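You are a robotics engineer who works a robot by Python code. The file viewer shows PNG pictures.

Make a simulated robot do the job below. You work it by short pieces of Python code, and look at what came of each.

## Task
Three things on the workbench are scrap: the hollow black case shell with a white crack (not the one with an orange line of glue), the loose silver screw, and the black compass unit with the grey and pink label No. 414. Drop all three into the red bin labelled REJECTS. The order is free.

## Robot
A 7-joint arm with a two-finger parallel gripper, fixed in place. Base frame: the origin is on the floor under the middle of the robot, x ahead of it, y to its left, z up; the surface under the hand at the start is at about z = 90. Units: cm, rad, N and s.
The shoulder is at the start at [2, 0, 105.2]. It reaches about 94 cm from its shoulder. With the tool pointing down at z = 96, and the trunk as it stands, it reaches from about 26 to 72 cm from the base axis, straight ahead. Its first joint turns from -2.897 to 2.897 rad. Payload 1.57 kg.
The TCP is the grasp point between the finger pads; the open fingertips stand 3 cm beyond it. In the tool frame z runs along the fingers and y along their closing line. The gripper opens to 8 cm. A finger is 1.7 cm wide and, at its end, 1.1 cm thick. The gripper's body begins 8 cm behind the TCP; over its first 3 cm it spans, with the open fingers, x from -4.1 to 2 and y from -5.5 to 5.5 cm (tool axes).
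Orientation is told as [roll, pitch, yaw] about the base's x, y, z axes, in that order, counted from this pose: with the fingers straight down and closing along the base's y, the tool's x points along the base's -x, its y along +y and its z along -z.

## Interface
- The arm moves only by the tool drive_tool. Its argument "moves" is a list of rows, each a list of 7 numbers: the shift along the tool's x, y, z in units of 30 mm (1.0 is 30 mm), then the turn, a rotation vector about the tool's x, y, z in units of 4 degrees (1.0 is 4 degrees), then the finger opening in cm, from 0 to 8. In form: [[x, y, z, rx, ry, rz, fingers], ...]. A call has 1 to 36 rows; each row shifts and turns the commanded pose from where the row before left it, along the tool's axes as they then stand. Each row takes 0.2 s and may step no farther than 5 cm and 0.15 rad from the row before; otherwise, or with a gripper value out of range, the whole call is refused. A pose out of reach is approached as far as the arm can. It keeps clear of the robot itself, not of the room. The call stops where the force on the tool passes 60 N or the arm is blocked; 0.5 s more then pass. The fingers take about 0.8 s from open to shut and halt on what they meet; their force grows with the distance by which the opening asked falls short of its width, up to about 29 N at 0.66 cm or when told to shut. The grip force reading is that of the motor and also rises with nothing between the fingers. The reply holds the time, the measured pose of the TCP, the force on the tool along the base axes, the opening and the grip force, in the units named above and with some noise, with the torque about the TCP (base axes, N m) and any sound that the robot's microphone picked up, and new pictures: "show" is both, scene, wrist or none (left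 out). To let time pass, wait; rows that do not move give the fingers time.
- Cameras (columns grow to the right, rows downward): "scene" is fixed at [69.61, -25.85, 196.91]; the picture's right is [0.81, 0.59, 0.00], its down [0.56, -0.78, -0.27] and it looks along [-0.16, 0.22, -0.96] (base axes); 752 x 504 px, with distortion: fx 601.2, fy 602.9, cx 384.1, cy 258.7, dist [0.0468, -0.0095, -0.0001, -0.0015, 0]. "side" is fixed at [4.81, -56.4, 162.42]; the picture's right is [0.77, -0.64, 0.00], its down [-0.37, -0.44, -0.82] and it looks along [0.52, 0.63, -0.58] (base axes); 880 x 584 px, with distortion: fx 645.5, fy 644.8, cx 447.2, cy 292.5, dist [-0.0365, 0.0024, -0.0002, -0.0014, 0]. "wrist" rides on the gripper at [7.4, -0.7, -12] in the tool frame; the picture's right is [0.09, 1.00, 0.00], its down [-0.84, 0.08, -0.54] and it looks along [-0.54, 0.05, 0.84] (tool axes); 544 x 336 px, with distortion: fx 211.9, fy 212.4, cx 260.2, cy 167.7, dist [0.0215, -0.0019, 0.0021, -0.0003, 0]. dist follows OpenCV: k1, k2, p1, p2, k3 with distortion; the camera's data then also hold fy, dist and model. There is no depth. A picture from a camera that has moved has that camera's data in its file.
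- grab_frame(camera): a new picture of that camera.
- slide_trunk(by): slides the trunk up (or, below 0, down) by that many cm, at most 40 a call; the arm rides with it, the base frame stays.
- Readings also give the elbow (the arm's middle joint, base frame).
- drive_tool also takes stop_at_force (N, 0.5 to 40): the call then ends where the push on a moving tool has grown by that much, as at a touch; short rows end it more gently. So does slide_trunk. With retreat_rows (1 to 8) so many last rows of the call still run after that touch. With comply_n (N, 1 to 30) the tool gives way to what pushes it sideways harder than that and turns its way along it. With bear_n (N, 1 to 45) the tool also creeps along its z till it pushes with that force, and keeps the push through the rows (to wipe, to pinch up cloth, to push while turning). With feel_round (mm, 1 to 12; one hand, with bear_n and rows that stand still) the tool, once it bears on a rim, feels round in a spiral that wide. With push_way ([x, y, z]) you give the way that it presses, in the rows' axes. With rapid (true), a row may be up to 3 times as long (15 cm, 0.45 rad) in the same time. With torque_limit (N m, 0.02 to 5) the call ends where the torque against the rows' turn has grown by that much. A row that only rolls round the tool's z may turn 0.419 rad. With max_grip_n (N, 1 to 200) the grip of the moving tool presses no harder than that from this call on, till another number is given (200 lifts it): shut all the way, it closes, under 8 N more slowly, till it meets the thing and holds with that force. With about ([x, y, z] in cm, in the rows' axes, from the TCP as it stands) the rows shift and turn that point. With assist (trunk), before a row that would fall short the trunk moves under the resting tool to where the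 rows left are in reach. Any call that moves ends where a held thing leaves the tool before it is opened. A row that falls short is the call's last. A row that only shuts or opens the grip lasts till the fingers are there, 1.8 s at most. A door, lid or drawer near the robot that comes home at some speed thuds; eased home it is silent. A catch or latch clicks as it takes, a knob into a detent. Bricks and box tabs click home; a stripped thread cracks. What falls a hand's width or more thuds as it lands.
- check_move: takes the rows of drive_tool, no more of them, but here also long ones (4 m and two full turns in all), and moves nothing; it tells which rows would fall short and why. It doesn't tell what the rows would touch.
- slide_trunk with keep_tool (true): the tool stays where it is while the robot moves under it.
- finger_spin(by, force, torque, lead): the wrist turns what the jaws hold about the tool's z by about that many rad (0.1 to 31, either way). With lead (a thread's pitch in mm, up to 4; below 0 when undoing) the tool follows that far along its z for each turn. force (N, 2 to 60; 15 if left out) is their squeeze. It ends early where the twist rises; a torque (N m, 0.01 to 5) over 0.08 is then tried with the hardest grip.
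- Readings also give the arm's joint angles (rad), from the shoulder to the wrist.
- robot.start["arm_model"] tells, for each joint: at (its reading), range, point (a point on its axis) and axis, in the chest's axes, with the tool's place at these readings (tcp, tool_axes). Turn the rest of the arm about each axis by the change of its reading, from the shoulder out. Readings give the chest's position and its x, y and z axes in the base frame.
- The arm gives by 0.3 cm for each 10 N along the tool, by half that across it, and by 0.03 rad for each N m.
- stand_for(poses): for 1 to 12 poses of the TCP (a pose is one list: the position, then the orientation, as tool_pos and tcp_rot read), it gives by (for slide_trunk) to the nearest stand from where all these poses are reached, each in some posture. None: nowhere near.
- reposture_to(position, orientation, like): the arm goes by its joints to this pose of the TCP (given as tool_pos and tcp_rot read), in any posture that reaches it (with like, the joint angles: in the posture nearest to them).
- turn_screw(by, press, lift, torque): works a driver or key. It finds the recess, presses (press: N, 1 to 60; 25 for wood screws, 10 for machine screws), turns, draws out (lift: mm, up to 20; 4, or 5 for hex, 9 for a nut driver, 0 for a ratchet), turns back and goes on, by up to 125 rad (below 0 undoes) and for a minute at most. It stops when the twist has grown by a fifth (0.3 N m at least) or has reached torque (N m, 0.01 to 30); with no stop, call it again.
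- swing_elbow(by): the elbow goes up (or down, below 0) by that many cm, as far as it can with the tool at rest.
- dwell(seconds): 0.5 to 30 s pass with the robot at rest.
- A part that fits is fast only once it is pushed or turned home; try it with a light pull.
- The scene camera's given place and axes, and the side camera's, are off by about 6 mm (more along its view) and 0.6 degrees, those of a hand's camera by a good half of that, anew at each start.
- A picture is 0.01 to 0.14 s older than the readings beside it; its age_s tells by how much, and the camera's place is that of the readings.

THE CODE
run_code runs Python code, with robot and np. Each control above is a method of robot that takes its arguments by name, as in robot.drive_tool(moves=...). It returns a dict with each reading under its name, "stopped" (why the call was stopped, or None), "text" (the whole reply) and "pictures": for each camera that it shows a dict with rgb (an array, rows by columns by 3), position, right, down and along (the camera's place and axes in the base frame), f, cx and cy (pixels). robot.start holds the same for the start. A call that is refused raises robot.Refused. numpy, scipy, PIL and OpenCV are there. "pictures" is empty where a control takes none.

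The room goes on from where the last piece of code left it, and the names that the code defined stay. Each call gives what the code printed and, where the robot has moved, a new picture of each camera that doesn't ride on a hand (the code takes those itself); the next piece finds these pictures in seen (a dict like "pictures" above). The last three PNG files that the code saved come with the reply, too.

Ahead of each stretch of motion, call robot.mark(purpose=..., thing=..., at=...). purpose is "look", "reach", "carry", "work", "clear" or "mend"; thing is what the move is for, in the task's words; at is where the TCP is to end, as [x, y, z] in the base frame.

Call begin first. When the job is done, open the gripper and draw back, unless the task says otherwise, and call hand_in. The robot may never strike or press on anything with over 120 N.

Request:
begin()

```text
The code runs in /workdir/runs/start0.
clock: 0.0
tool_pos: [43.6, 5.68, 124.43]
tcp_rot: [0.0, 0.001, 0.002]
ft_force: [0.0, 0.3, -0.1]
ft_torque: [0.02, -0.02, -0.01]
grip_width: 8.0
finger_force: 0.0
joint angles: [-0.01, 0.105, 0.141, 1.391, -0.014, 1.648, 0.15]
elbow: [9.04, 0.29, 140.75]
trunk travel left (down, up): [-6.7, 4.8]
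chest position: [0.02, 0.02, 105.18]
chest axes: [[1.0, 0.0004, 0.0], [-0.0004, 1.0, 0.0], [0.0, 0.0, 1.0]]
at 0 s; pictures: scene, side
```

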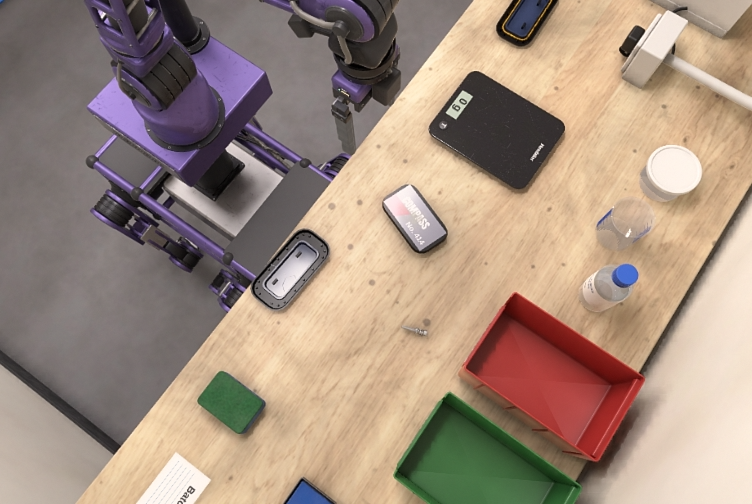

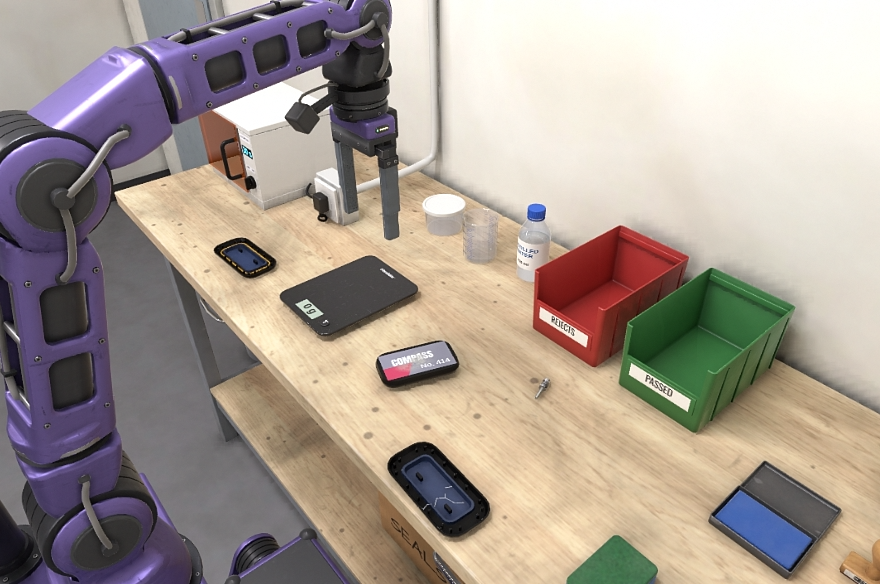

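```python
import cv2
from PIL import Image
print(robot.start.keys())
for k,v in robot.start.items():
    if k not in('pictures',): print(k, v)
P={}
for c in ['scene','side','wrist']:
    r=robot.grab_frame(camera=c)
    P[c]=r['pictures'][c]
    print(c,{k:v for k,v in P[c].items() if k!='rgb'})
def crop(p,box,s,name):
    im=Image.fromarray(p['rgb']).crop(box)
    im=im.resize((im.width*s,im.height*s),Image.BICUBIC); im.save(name)
crop(P['scene'],(230,160,480,360),5,'a.png')
crop(P['side'],(350,320,600,550),5,'b.png')
crop(P['wrist'],(0,0,544,336),2,'c.png')
```

```text
dict_keys(['stopped', 'text', 'clock', 'tool_pos', 'tcp_rot', 'ft_force', 'ft_torque', 'grip_width', 'finger_force', 'joint angles', 'elbow', 'trunk travel left (down, up)', 'chest position', 'chest axes', 'pictures', 'arm_model'])
stopped None
text clock: 0.0
tool_pos: [43.6, 5.68, 124.43]
tcp_rot: [0.0, 0.001, 0.002]
ft_force: [0.0, 0.3, -0.1]
ft_torque: [0.02, -0.02, -0.01]
grip_width: 8.0
finger_force: 0.0
joint angles: [-0.01, 0.105, 0.141, 1.391, -0.014, 1.648, 0.15]
elbow: [9.04, 0.29, 140.75]
trunk travel left (down, up): [-6.7, 4.8]
chest position: [0.02, 0.02, 105.18]
chest axes: [[1.0, 0.0004, 0.0], [-0.0004, 1.0, 0.0], [0.0, 0.0, 1.0]]
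clock 0.0
tool_pos [43.6, 5.68, 124.43]
tcp_rot [0.0, 0.001, 0.002]
ft_force [0.0, 0.3, -0.1]
ft_torque [0.02, -0.02, -0.01]
grip_width 8.0
finger_force 0.0
joint angles [-0.01, 0.105, 0.141, 1.391, -0.014, 1.648, 0.15]
elbow [9.04, 0.29, 140.75]
trunk travel left (down, up) [-6.7, 4.8]
chest position [0.02, 0.02, 105.18]
chest axes [[1.0, 0.0004, 0.0], [-0.0004, 1.0, 0.0], [0.0, 0.0, 1.0]]
arm_model {'at': [-0.011, 0.10437, 0.14102, 1.39068, -0.01466, 1.64759, 0.14992], 'range': [[-2.86234, 2.86234], [-1.46608, 2.05949], [-2.56563, 2.56563], [0.03491, 2.56563], [-2.86234, 2.86234], [-2.00713, 2.00713], [-3.00197, 3.00197]], 'point': [[2.0, 0.0, -15.0], [2.0, 0.0, 0.0], [3.12, 0.01, 10.74], [9.29, 0.59, 35.43], [20.06, 2.17, 39.88], [43.52, 5.72, 41.71], [43.52, 5.72, 34.71]], 'axis': [[0.0, 0.0, -1.0], [-0.0111, 0.9999, 0.0], [0.1041, 0.0012, 0.9946], [-0.1508, 0.9885, 0.0146], [0.9858, 0.1493, 0.0768], [-0.1497, 0.9887, 0.0001], [0.0, 0.0001, -1.0]], 'slides': [False, False, False, False, False, False, False], 'tcp': [43.52, 5.72, 19.21], 'tool_axes': [[-1.0, -0.0004, 0.0], [-0.0004, 1.0, 0.0001], [0.0, 0.0001, -1.0]]}
scene {'position': array([ 69.61, -25.85, 196.91]), 'right': array([0.8098, 0.5867, 0.    ]), 'down': array([ 0.5645, -0.7792, -0.2723]), 'along': array([-0.1598,  0.2205, -0.9622]), 'f': 601.2, 'cx': 384.1, 'cy': 258.7, 'fy': 602.9, 'dist': array([ 0.0468, -0.0095, -0.0001, -0.0015,  0.    ]), 'model': 'radial', 'age_s': 0.109}
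side {'position': array([  4.81, -56.4 , 162.42]), 'right': array([ 0.7665, -0.6423,  0.    ]), 'down': array([-0.3712, -0.443 , -0.8161]), 'along': array([ 0.5241,  0.6255, -0.578 ]), 'f': 645.5, 'cx': 447.2, 'cy': 292.5, 'fy': 644.8, 'dist': array([-0.0365,  0.0024, -0.0002, -0.0014,  0.    ]), 'model': 'radial', 'age_s': 0.095}
wrist {'position': array([ 36.15,   5.18, 136.54]), 'right': array([-9.300e-02,  9.957e-01,  3.000e-04]), 'down': array([0.838 , 0.0781, 0.54  ]), 'along': array([ 0.5376,  0.0504, -0.8417]), 'f': 211.9, 'cx': 260.2, 'cy': 167.7, 'fy': 212.4, 'dist': array([ 0.0215, -0.0019,  0.0021, -0.0003,  0.    ]), 'model': 'radial', 'age_s': 0.124}
at 0 s; pictures: a.png, b.png, c.png
```

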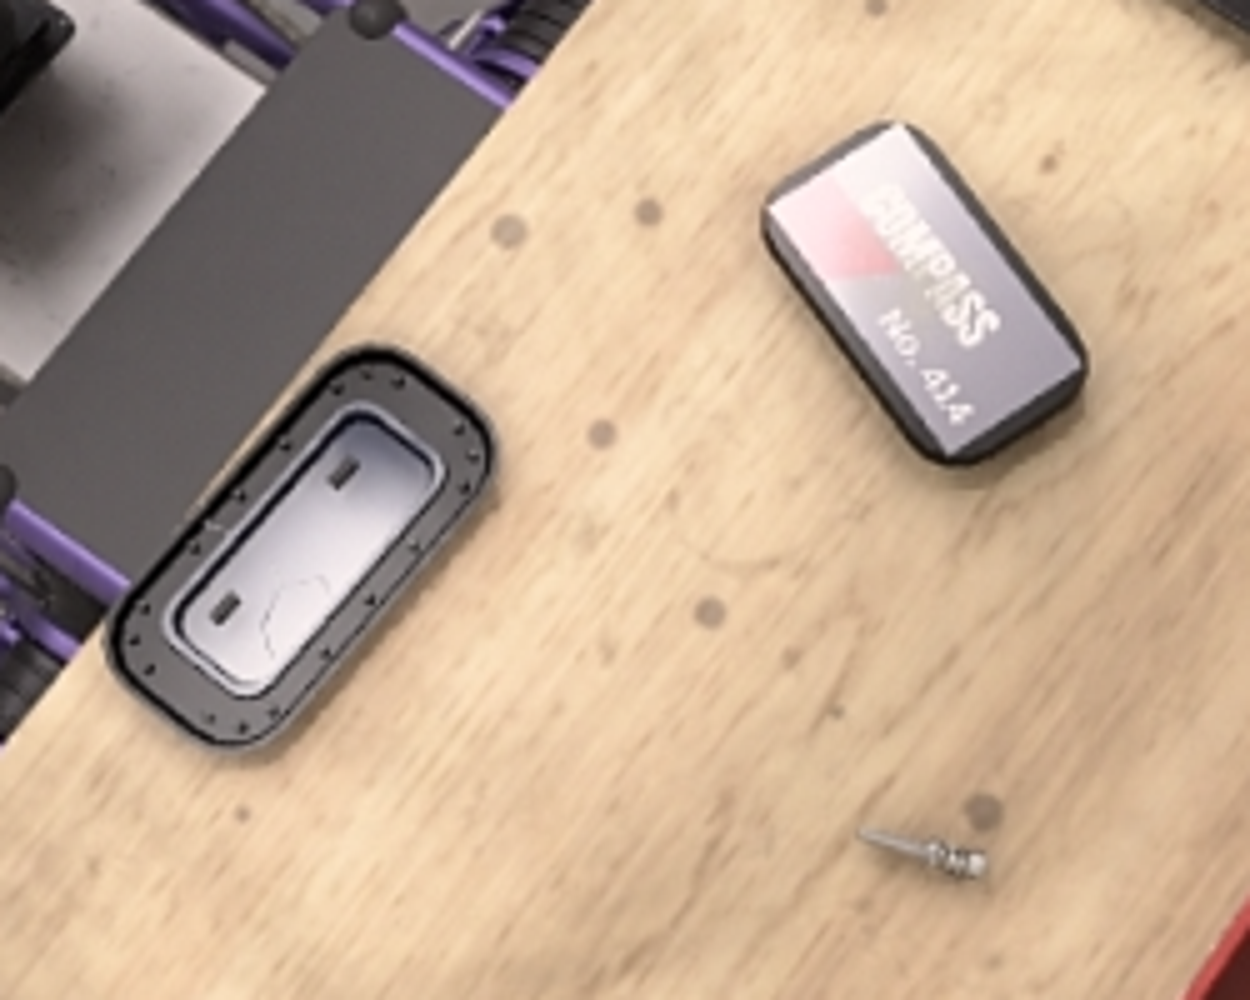

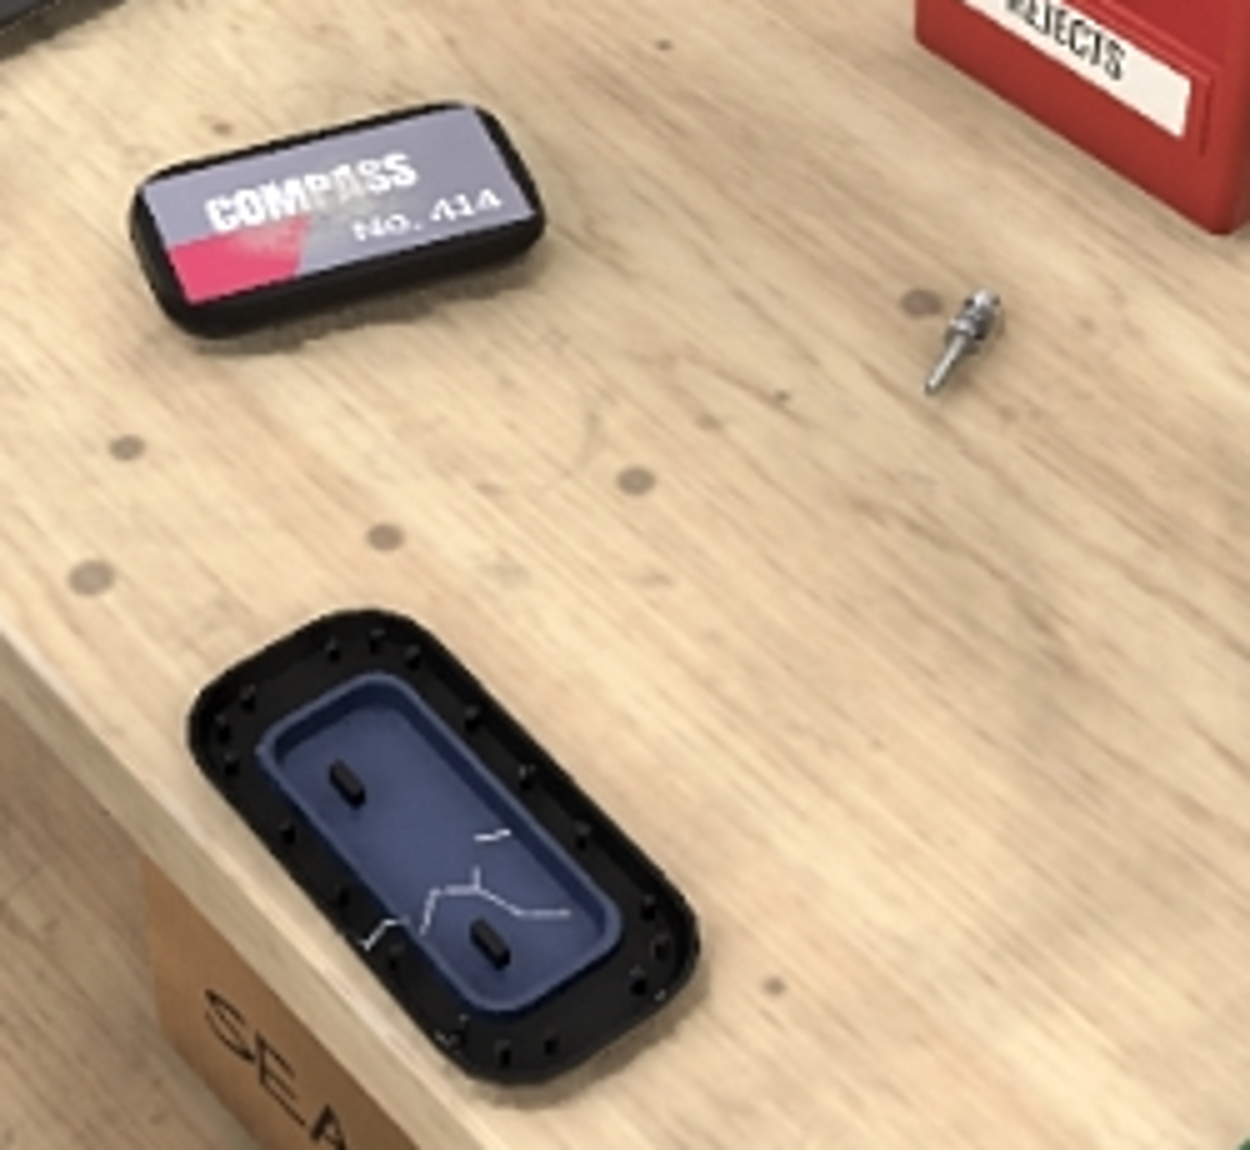

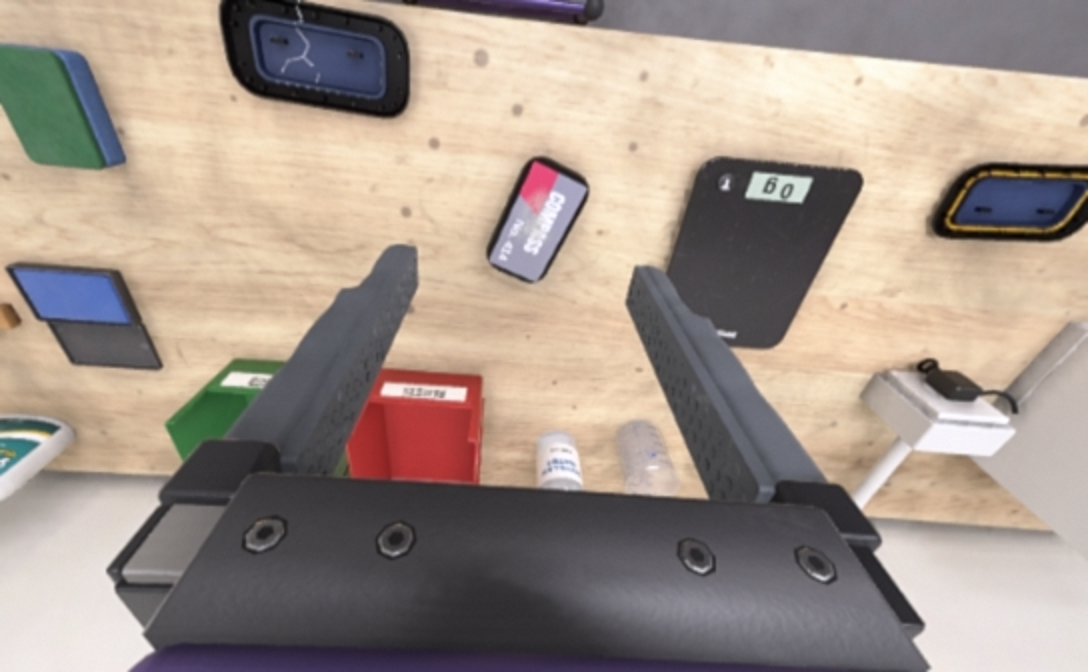

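```python
from scipy.spatial.transform import Rotation as Rot
from scipy.optimize import least_squares
def K(p): return np.array([[p['f'],0,p['cx']],[0,p['fy'],p['cy']],[0,0,1.]])
def Rm(p):
    M=np.array([p['right'],p['down'],p['along']]).T
    u,_,v=np.linalg.svd(M); return u@v
def ray(p,uv):
    n=cv2.undistortPoints(np.array([[uv]],float),K(p),np.array(p['dist'],float))[0,0]
    d=Rm(p)@np.array([n[0],n[1],1]); return np.array(p['position'],float),d/np.linalg.norm(d)
def onz(p,uv,z):
    o,d=ray(p,uv); return o+d*(z-o[2])/d[2]
def proj(p,X):
    X=np.atleast_2d(np.array(X,float))
    Xc=(X-p['position'])@Rm(p)
    return cv2.projectPoints(Xc,np.zeros(3),np.zeros(3),K(p),np.array(p['dist'],float))[0][:,0]
def tri(obs):
    A=np.zeros((3,3));b=np.zeros(3)
    for p,uv in obs:
        o,d=ray(p,uv);M=np.eye(3)-np.outer(d,d);A+=M;b+=M@o
    X=np.linalg.solve(A,b)
    return X,[np.round(proj(p,X)[0]-uv,1) for p,uv in obs]
def cs(o,s): return lambda u,v:(o[0]+(u+.5)/s-.5,o[1]+(v+.5)/s-.5)
A=cs((230,160),5);B=cs((350,320),5);C=cs((0,0),2)
kn={1:dict(scene=A(509,231),side=B(91,578),wrist=C(481,58)),
2:dict(scene=A(648,212),side=B(127,447),wrist=C(517,109)),
3:dict(scene=A(601,434),side=B(385,537),wrist=C(434,143)),
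4:dict(scene=A(709,612),side=B(635,481),wrist=C(406,212)),
5:dict(scene=A(984,811),side=B(921,302)),
6:dict(scene=A(242,815),side=B(773,986)),
7:dict(scene=A(1049,162),side=B(222,128),wrist=C(601,232)),
8:dict(scene=A(876,7),wrist=C(633,147))}
np.set_printoptions(precision=2,suppress=True)
for k,o in kn.items():
    print(k,*tri([(P[c],uv) for c,uv in o.items()]),[onz(P[c],uv,90)[:2] for c,uv in o.items()])
crop(P['scene'],(376,0,752,504),3,'a.png')
crop(P['side'],(260,180,820,450),3,'b.png')
crop(P['wrist'],(90,0,450,250),4,'c.png')
```

```text
1 [37.22  1.32 90.13] [array([-1.6, -2.1]), array([-3.7,  2.3]), array([-1.4,  6.7])] [array([37.69,  1.2 ]), array([37.96,  1.46]), array([36.18,  1.54])]
2 [41.03  4.99 90.14] [array([-1.7, -1.9]), array([-3.7,  2.6]), array([-1.4,  6.3])] [array([41.49,  4.91]), array([41.85,  5.2 ]), array([39.94,  5.17])]
3 [44.83 -3.06 90.02] [array([-1.7, -1.9]), array([-3.4,  3.3]), array([-0.7,  5.8])] [array([45.31, -3.17]), array([45.65, -2.85]), array([43.73, -2.89])]
4 [52.13 -6.21 89.92] [array([-1.7, -1.6]), array([-2.9,  3.8]), array([-0.3,  4.9])] [array([52.57, -6.29]), array([52.94, -5.97]), array([50.99, -6.07])]
5 [64.91 -6.5  90.63] [array([ 0. , -0.1]), array([0.1, 0. ])] [array([64.89, -6.4 ]), array([65.43, -6.05])]
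6 [ 43.46 -22.    90.36] [array([ 0.1, -0.7]), array([0.9, 0.3])] [array([ 43.44, -22.09]), array([ 43.61, -21.72])]
7 [52.33 15.61 89.89] [array([-1.2, -1.1]), array([-3.5,  2.9]), array([-1.3,  4.6])] [array([52.67, 15.51]), array([53.18, 15.74]), array([51.21, 15.67])]
8 [42.73 18.16 86.49] [array([-0.4,  0.3]), array([0.4, 0.2])] [array([43.61, 16.86]), array([42.23, 17.16])]
at 0 s; pictures: a.png, b.png, c.png
```

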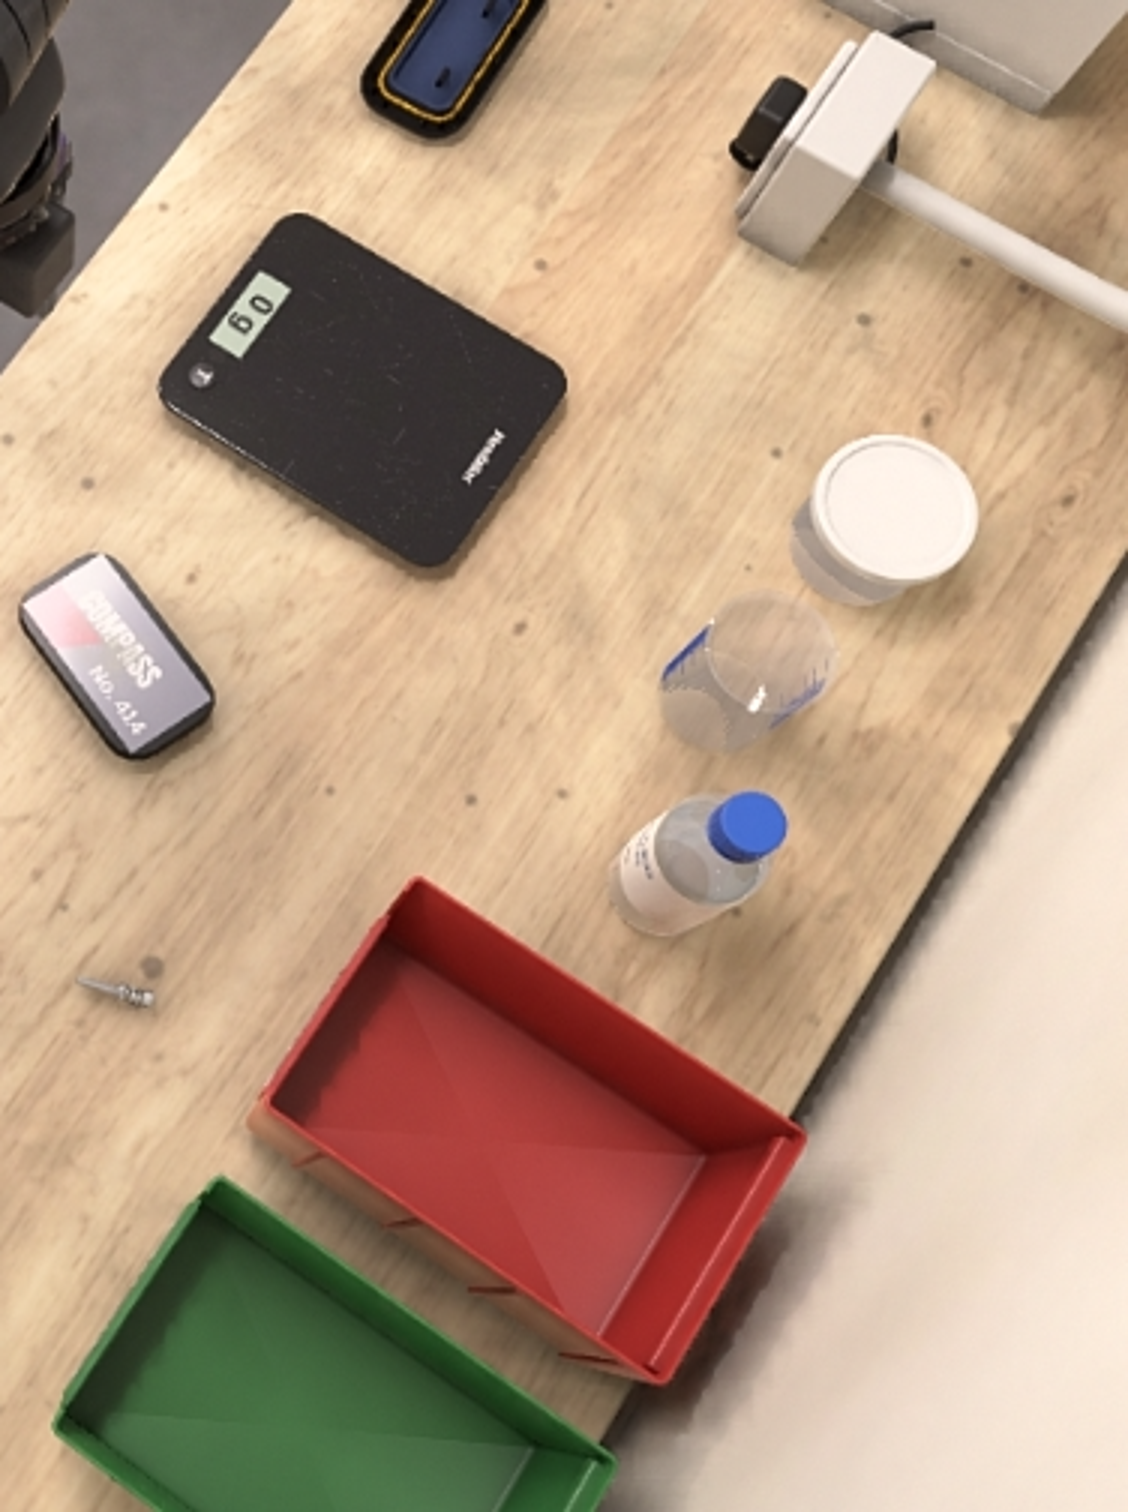

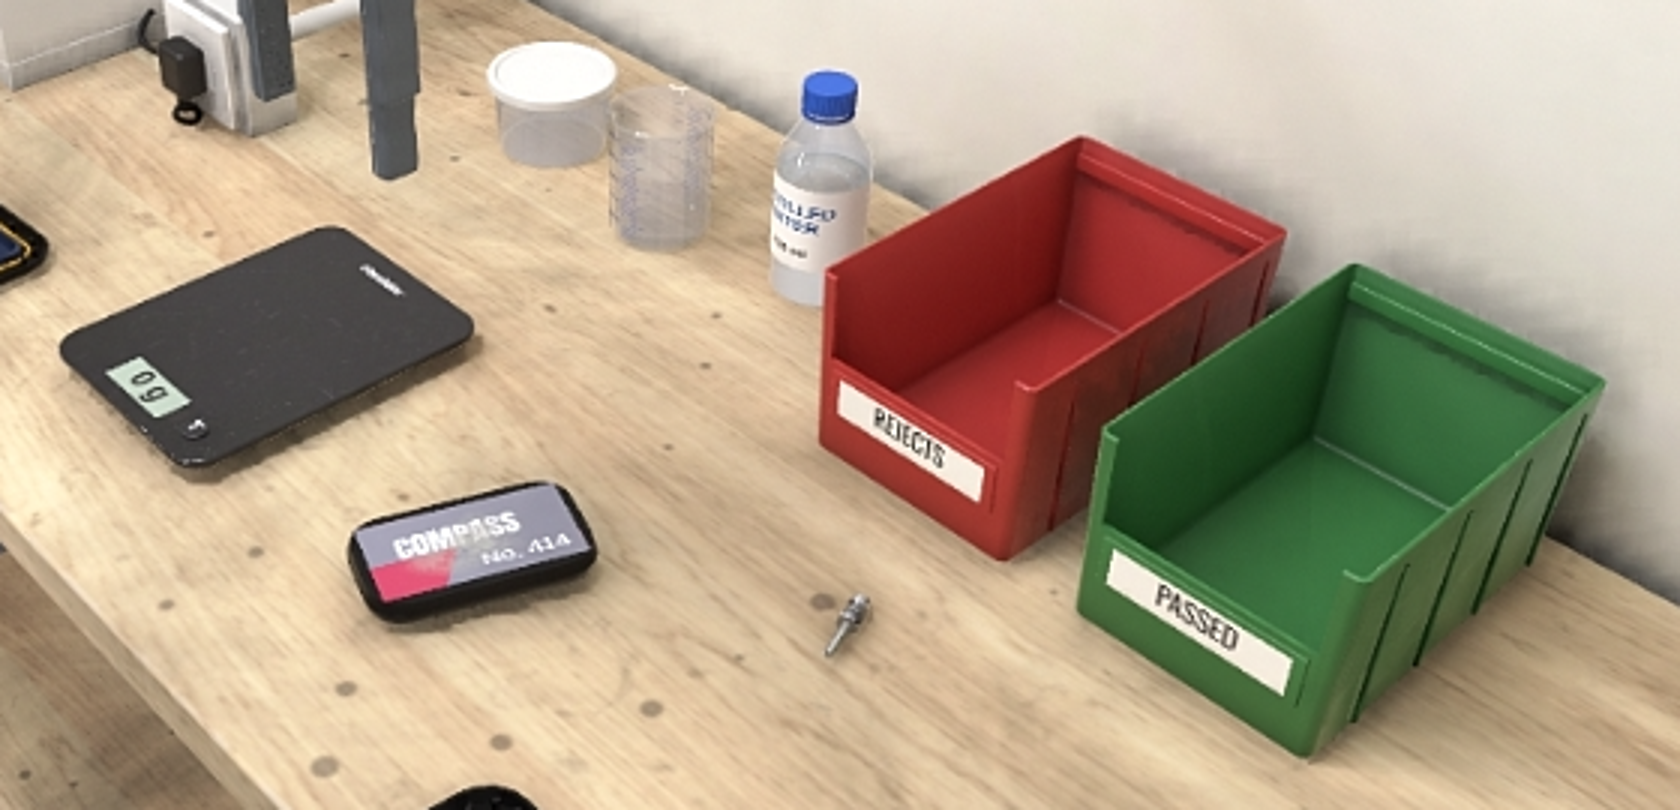

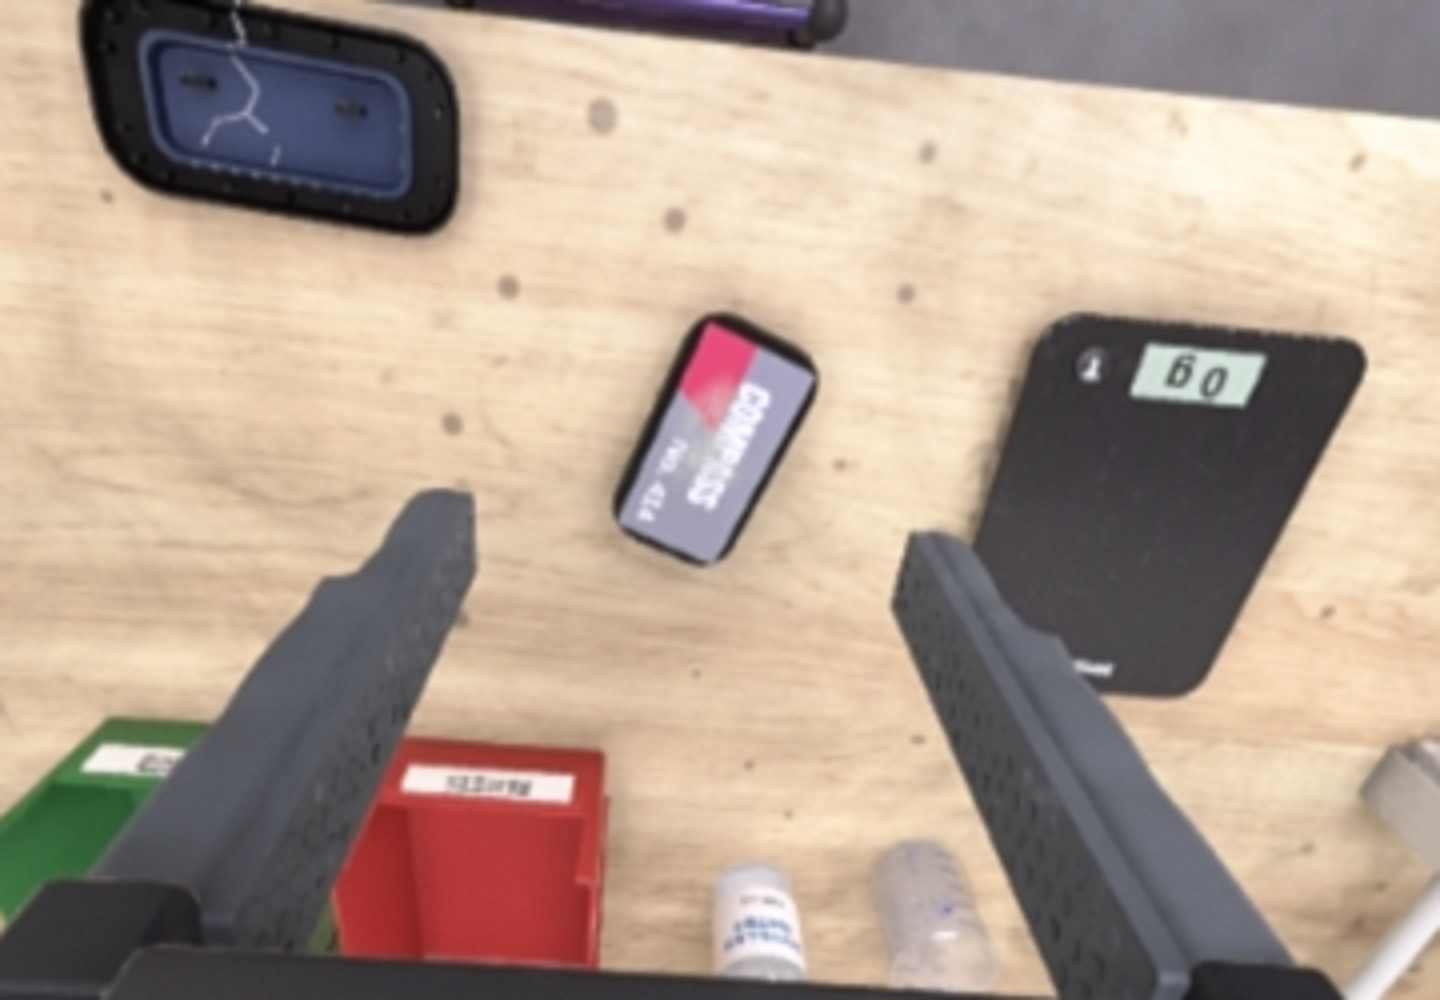

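```python
R0=np.diag([-1.,1,-1])
def Rtool(rpy): return Rot.from_euler('xyz',rpy).as_matrix()@R0
st=robot.start
Rt=Rtool(st['tcp_rot']);pt=np.array(st['tool_pos'])
def overlay(p,pts,box,s,name,lines=()):
    im=Image.fromarray(p['rgb']).crop(box); im=np.array(im.resize((im.width*s,im.height*s),Image.BICUBIC))
    f=lambda X:[(int(round((u-box[0]+.5)*s)),int(round((v-box[1]+.5)*s))) for u,v in proj(p,X)]
    if len(pts):
        for q in f(pts): cv2.circle(im,q,3,(0,255,0),-1)
    for L in lines:
        q=f(L)
        for a,b in zip(q[:-1],q[1:]): cv2.line(im,a,b,(0,255,255),1)
    Image.fromarray(im).save(name)
tips=[pt+Rt@np.array([x,y,3]) for x in(-.85,.85) for y in(-5.1,-4,4,5.1)]
overlay(P['wrist'],tips,(160,100,370,200),6,'a.png')
overlay(P['side'],tips,(320,130,420,260),8,'b.png')
overlay(P['scene'],tips,(310,50,420,180),8,'c.png')
```

```text
at 0 s; pictures: a.png, b.png, c.png
```

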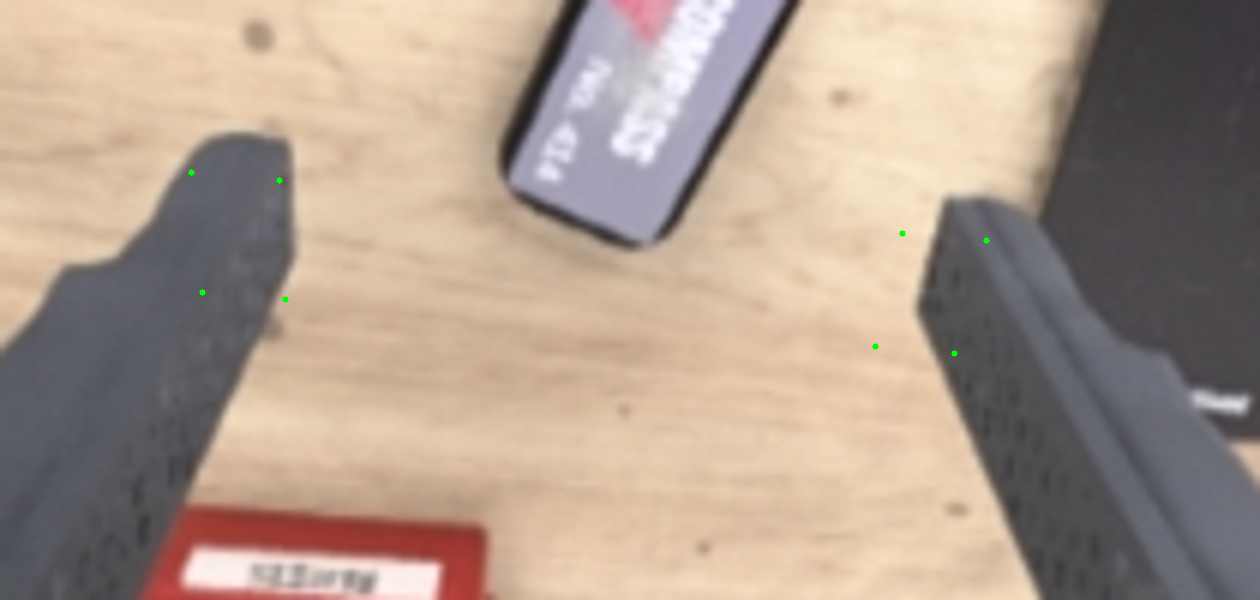

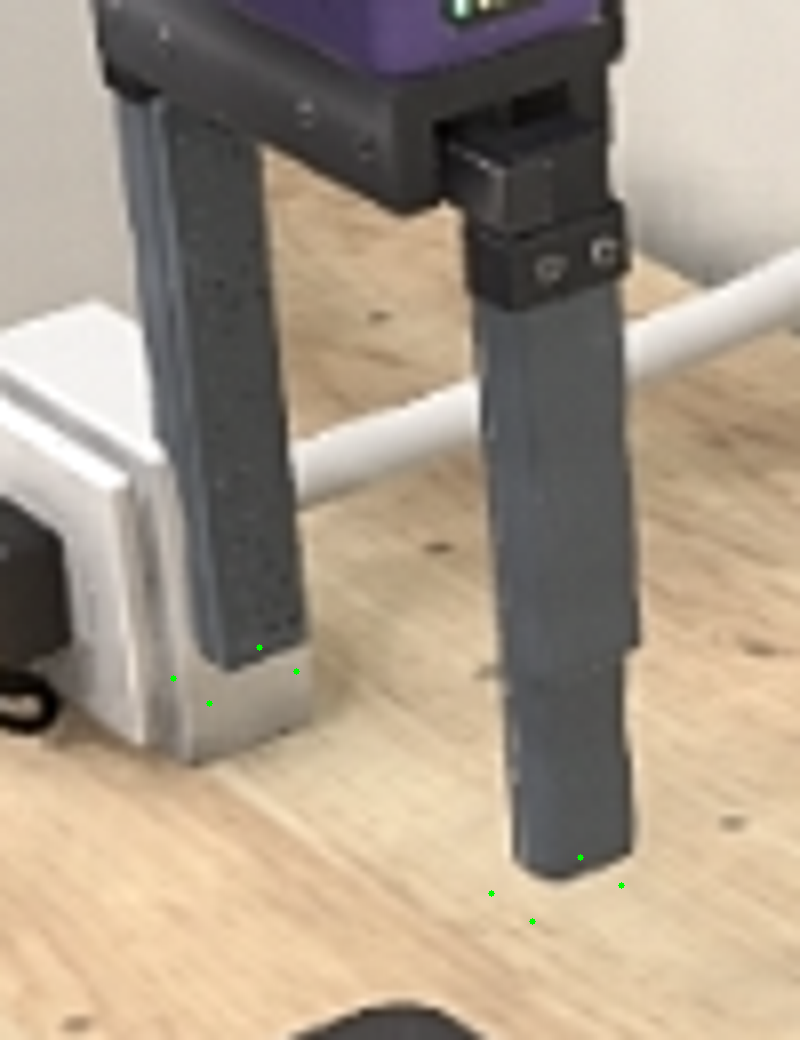

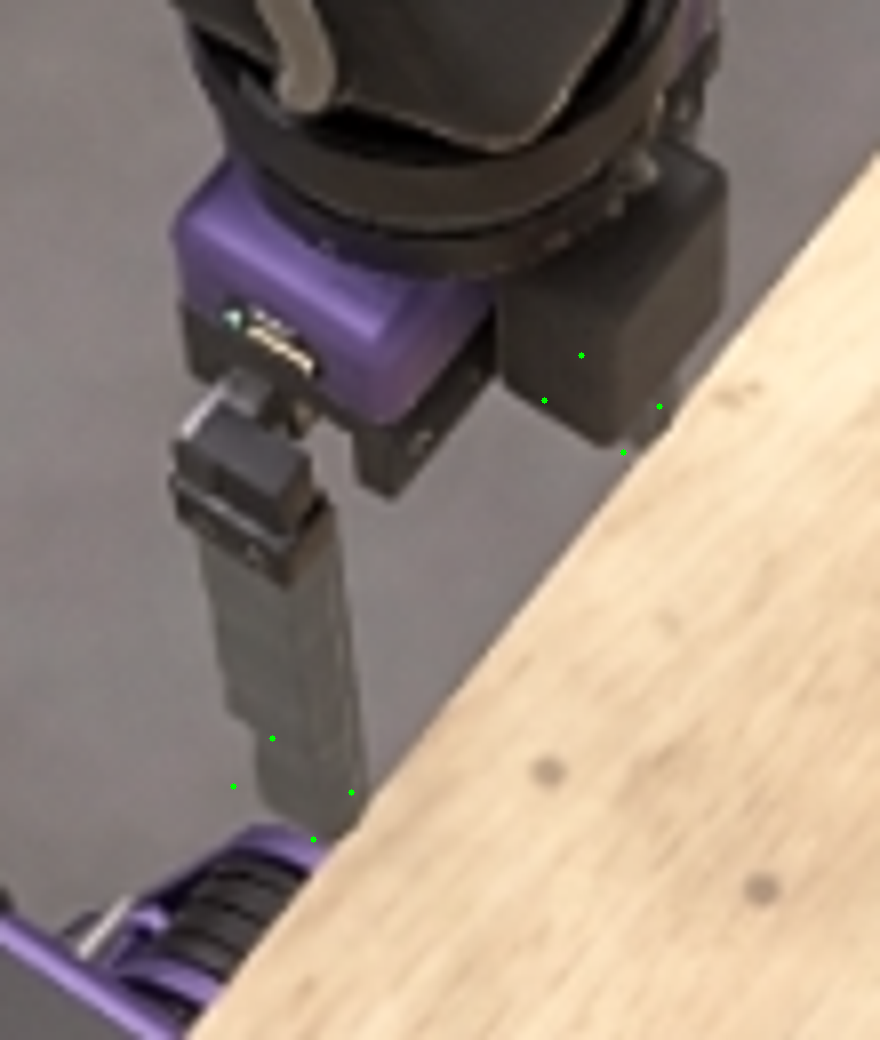

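```python
D=cs((376,0),3);E=cs((260,180),3);F=cs((90,0),4)
G=cs((160,100),6);H=cs((320,130),8);I=cs((310,50),8)
kn[1]['wrist']=F(602,116);kn[2]['wrist']=F(674,219);kn[3]['wrist']=F(508,287);kn[4]['wrist']=F(452,424);kn[7]['wrist']=F(840,465);kn[6]['wrist']=F(107,196)
for k,(d,e,f) in {8:((88,483),(255,552),(906,293)),9:((8,439),(166,604),(927,152)),10:((330,790),(667,447),(696,674)),11:((471,800),(706,366),(749,765)),12:((562,793),(716,316),(788,814)),13:((520,627),(549,309),(918,739)),14:((541,265),(208,233),(1327,611)),15:((776,453),(455,158),(1306,848))}.items():
    kn[k]=dict(scene=D(*d),side=E(*e),wrist=F(*f))
free={'c1':dict(scene=A(769,207),side=B(191,304),wrist=F(709,321)),
'c2':dict(scene=A(897,122),side=B(140,186),wrist=F(814,379)),
'c3':dict(scene=A(1083,364),side=B(474,106),wrist=F(714,563)),
'c4':dict(scene=A(947,455),side=B(533,215),wrist=F(618,520)),
'bBL':dict(scene=D(805,1133),side=E(1083,137)),
'bBR':dict(scene=D(665,1385),side=E(1287,231)),
'bFL':dict(scene=D(417,877),side=E(828,268)),
'bFR':dict(scene=D(262,1103),side=E(1032,392)),
'p1':dict(scene=A(344,472),side=B(346,780),wrist=F(350,106)),
'p2':dict(scene=A(225,607),side=B(489,941),wrist=F(197,79))}
fix=[('wrist',G(289,140),(.85,-4,3)),('wrist',G(297,258),(-.85,-4,3)),('wrist',G(946,199),(.85,4,3)),('wrist',G(918,311),(-.85,4,3)),
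('side',H(224,672),(.85,4,3)),('side',H(307,640),(-.85,4,3)),('side',H(513,858),(.85,-4,3)),('side',H(636,853),(-.85,-5.1,3)),
('scene',I(372,803),(-.85,-4,3)),('scene',I(254,797),(.85,-5.1,3))]
cams=['scene','side','wrist']
def adj(p,x):
    q=dict(p);R=Rm(p);q['position']=p['position']+R@x[:3];R=R@Rot.from_rotvec(x[3:6]).as_matrix()
    q['right'],q['down'],q['along']=R.T;return q
X0=[tri([(P[c],uv) for c,uv in o.items()])[0][:2] for o in kn.values()]
Y0=[tri([(P[c],uv) for c,uv in o.items()])[0] for o in free.values()]
def unpack(x): return {c:adj(P[c],x[6*i:6*i+6]) for i,c in enumerate(cams)},x[18],x[19:19+2*len(kn)].reshape(-1,2),x[19+2*len(kn):].reshape(-1,3)
def res(x):
    Q,z,X,Y=unpack(x);r=[]
    for i,c in enumerate(cams):
        s=.6 if c=='wrist' else 1
        r+=list(x[6*i:6*i+3]/np.array([.5,.5,.8])/s)+list(x[6*i+3:6*i+6]/(.009*s))
    r.append((z-90)/.7)
    for o,xy in zip(kn.values(),X):
        for c,uv in o.items(): r+=list((proj(Q[c],[*xy,z])[0]-uv)/.4)
    for o,y in zip(free.values(),Y):
        for c,uv in o.items(): r+=list((proj(Q[c],y)[0]-uv)/.8)
    for c,uv,t in fix: r+=list((proj(Q[c],pt+Rt@np.array(t))[0]-uv)/1.2)
    return np.array(r)
sol=least_squares(res,np.r_[np.zeros(18),90,np.ravel(X0),np.ravel(Y0)])
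Q,zt,X,Y=unpack(sol.x);cal={c:sol.x[6*i:6*i+6] for i,c in enumerate(cams)}
np.set_printoptions(precision=3,suppress=True)
print(cal,zt,np.sqrt(np.mean(sol.fun**2)),np.abs(sol.fun).max())
for k,y in zip(kn,X):print(k,y)
for k,y in zip(free,Y):print(k,y)
print(sol.fun[-20:])
print('screw tip',tri([(Q['scene'],A(861,834)),(Q['side'],B(929,391))]))
print('screw head',tri([(Q['scene'],A(984,866)),(Q['side'],B(988,297))]))
crop(P['scene'],(395,315,440,345),24,'a.png')
crop(P['side'],(523,368,563,408),24,'b.png')
```

```text
{'scene': array([-1.64 ,  0.249,  1.533,  0.008,  0.002, -0.012]), 'side': array([ 1.681,  0.613,  0.66 , -0.   , -0.024,  0.001]), 'wrist': array([ 0.299,  0.685,  0.911,  0.011, -0.029, -0.007])} 91.11175854146644 5.188677025206584 48.97479339526939
1 [36.709  0.488]
2 [40.4    4.106]
3 [44.146 -3.779]
4 [51.214 -6.816]
5 [63.297 -6.753]
6 [ 42.312 -22.337]
7 [51.217 14.385]
8 [42.402 15.793]
9 [36.615 15.299]
10 [65.603  8.125]
11 [72.697 12.565]
12 [76.821 16.098]
13 [69.204 23.523]
14 [57.2   45.082]
15 [75.642 45.521]
c1 [44.355  6.23  93.081]
c2 [46.252 11.616 93.338]
c3 [56.896  7.943 93.239]
c4 [54.922  2.419 93.234]
bBL [ 94.973   3.608 103.112]
bBR [ 95.466 -10.739 102.985]
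bFL [ 72.283   2.941 103.46 ]
bFR [ 72.353 -11.396 103.172]
p1 [ 37.624 -10.472  91.564]
p2 [ 37.325 -16.939  91.649]
[-1.673 -2.346 -1.745 -0.889 -1.52  -2.475 -1.667 -0.808  0.186 -0.94
  0.683 -0.915 -1.229 -0.771 -0.337 -1.152  7.536 -0.766  7.352 -0.894]
screw tip (array([ 60.35 , -10.019,  91.49 ]), [array([ 0. , -0.2]), array([0.2, 0.1])])
screw head (array([64.466, -8.456, 91.818]), [array([ 0., -0.]), array([0., 0.])])
at 0 s; pictures: a.png, b.png
```

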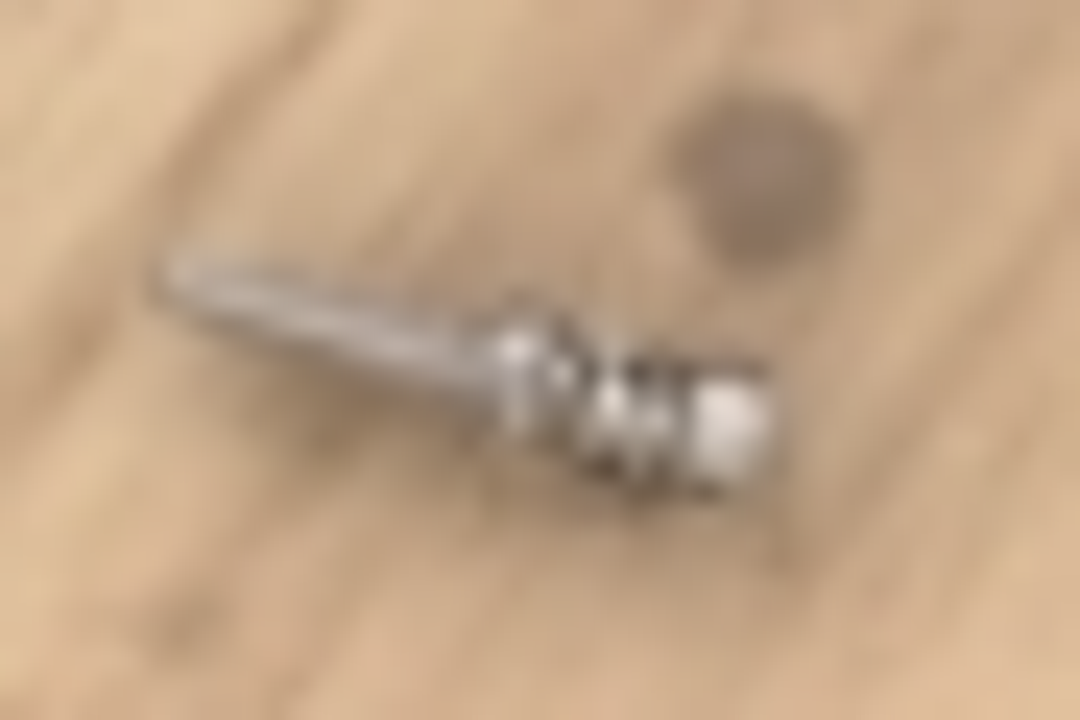

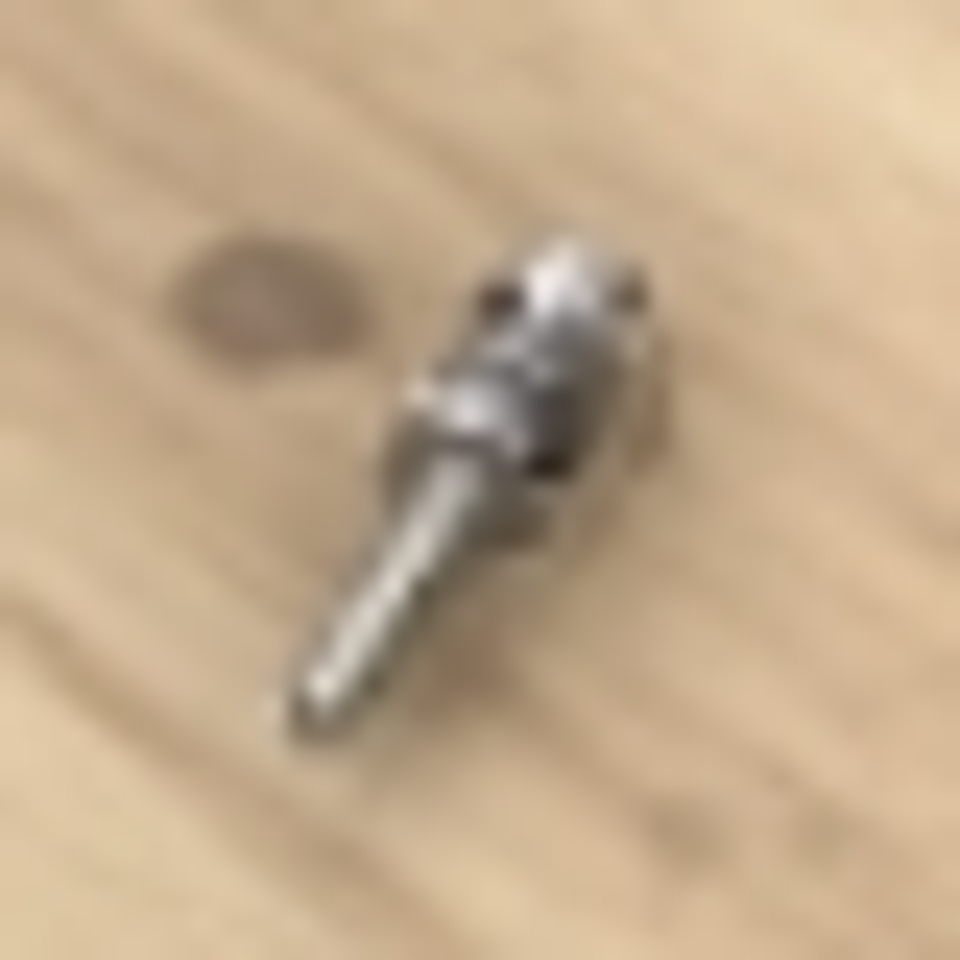

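```python
sol=least_squares(res,np.r_[np.zeros(18),90,np.ravel(X0),np.ravel(Y0)],loss='soft_l1',f_scale=1.5)
Q,zt,X,Y=unpack(sol.x)
bad=[]
for (k,o),xy in zip(kn.items(),X):
    e=[np.linalg.norm(proj(Q[c],[*xy,zt])[0]-uv) for c,uv in o.items()]
    print(k,np.array(e))
    if max(e)>3: bad.append(k)
for k in bad: del kn[k]
X0=[tri([(P[c],uv) for c,uv in o.items()])[0][:2] for o in kn.values()]
sol=least_squares(res,np.r_[np.zeros(18),90,np.ravel(X0),np.ravel(Y0)])
Q,zt,X,Y=unpack(sol.x);cal={c:sol.x[6*i:6*i+6] for i,c in enumerate(cams)}
print(cal,zt,np.sqrt(np.mean(sol.fun**2)),np.abs(sol.fun).max())
cov=np.linalg.inv(sol.jac.T@sol.jac);print('sd',np.sqrt(np.diag(cov))[18:25])
for k,y in zip(kn,X):print(k,y)
for k,y in zip(free,Y):print(k,y)
print(sol.fun[-20:])
print('screw tip',tri([(Q['scene'],A(861,834)),(Q['side'],B(929,391))]))
print('screw head',tri([(Q['scene'],A(984,866)),(Q['side'],B(988,297))]))
```

```text
1 [0.036 0.173 0.172]
2 [0.034 0.14  0.097]
3 [0.169 0.06  0.104]
4 [0.109 0.036 0.095]
5 [0.158 0.201]
6 [0.315 0.129 0.15 ]
7 [0.252 0.103 0.144]
8 [0.173 0.159 0.06 ]
9 [0.13  0.093 0.168]
10 [0.089 0.201 0.23 ]
11 [0.098 0.118 0.224]
12 [0.201 0.065 0.312]
13 [0.237 0.193 0.244]
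14 [0.197 0.367 0.502]
15 [ 0.486  0.121 37.472]
{'scene': array([-0.145, -0.018,  0.879,  0.003, -0.004,  0.008]), 'side': array([-0.027,  0.043,  0.013, -0.007, -0.004,  0.008]), 'wrist': array([-0.355,  0.298,  0.549, -0.007,  0.001, -0.002])} 89.92799745875452 0.38989578762091875 1.2942202895731585
sd [0.247 0.102 0.106 0.1   0.109 0.108 0.107]
1 [37.053  1.221]
2 [40.868  4.87 ]
3 [44.63  -3.174]
4 [51.828 -6.337]
5 [64.082 -6.545]
6 [ 42.596 -21.926]
7 [52.085 15.259]
8 [43.027 16.79 ]
9 [37.053 16.326]
10 [66.743  8.673]
11 [74.047 13.091]
12 [78.3   16.627]
13 [70.629 24.357]
14 [58.488 46.865]
c1 [44.937  6.984 91.959]
c2 [46.963 12.525 92.081]
c3 [57.868  8.66  91.964]
c4 [55.746  3.016 92.052]
bBL [ 96.33    3.334 102.369]
bBR [ 96.607 -11.192 102.316]
bFL [ 73.401   3.197 102.584]
bFR [ 73.234 -11.353 102.367]
p1 [37.895 -9.915 90.582]
p2 [ 37.555 -16.417  90.569]
[ 0.926 -0.461  0.538  0.551 -0.775 -0.74  -1.126  0.247  0.288 -0.213
  0.636 -0.258 -0.307 -0.     0.501 -0.454 -0.144 -0.479 -0.245 -0.34 ]
screw tip (array([60.993, -9.837, 90.446]), [array([ 0. , -0.1]), array([0.1, 0. ])])
screw head (array([65.206, -8.333, 90.789]), [array([-0. ,  0.1]), array([-0.1, -0. ])])
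at 0 s; pictures: none, as the robot has not moved
```

```python
def rect(p,c,z,ang=0,half=(9,6),s=40):
    a=np.arange(-half[0]*s,half[0]*s)/s;b=-np.arange(-half[1]*s,half[1]*s)/s
    aa,bb=np.meshgrid(a,b);ca,sa=np.cos(ang),np.sin(ang)
    W=np.c_[(c[0]+aa*ca-bb*sa).ravel(),(c[1]+aa*sa+bb*ca).ravel(),np.full(aa.size,z)]
    uv=proj(p,W).reshape(*aa.shape,2).astype(np.float32)
    im=cv2.remap(np.ascontiguousarray(p['rgb']),uv[...,0],uv[...,1],cv2.INTER_CUBIC)
    for i in range(-int(half[0]),int(half[0])+1):
        for j in range(-int(half[1]),int(half[1])+1):
            cv2.circle(im,(int((i+half[0])*s),int((j+half[1])*s)),3 if i==0 or j==0 else 1,(0,255,0),-1)
    return im
Image.fromarray(np.hstack([np.vstack([rect(Q[c],(51.38,7.8),91.9,np.radians(-19.8)) for c in cams]),np.vstack([rect(Q[c],(38.4,-13.2),91.0,np.radians(87)) for c in cams])])).save('a.png')
```

```text
at 0 s; pictures: a.png
```

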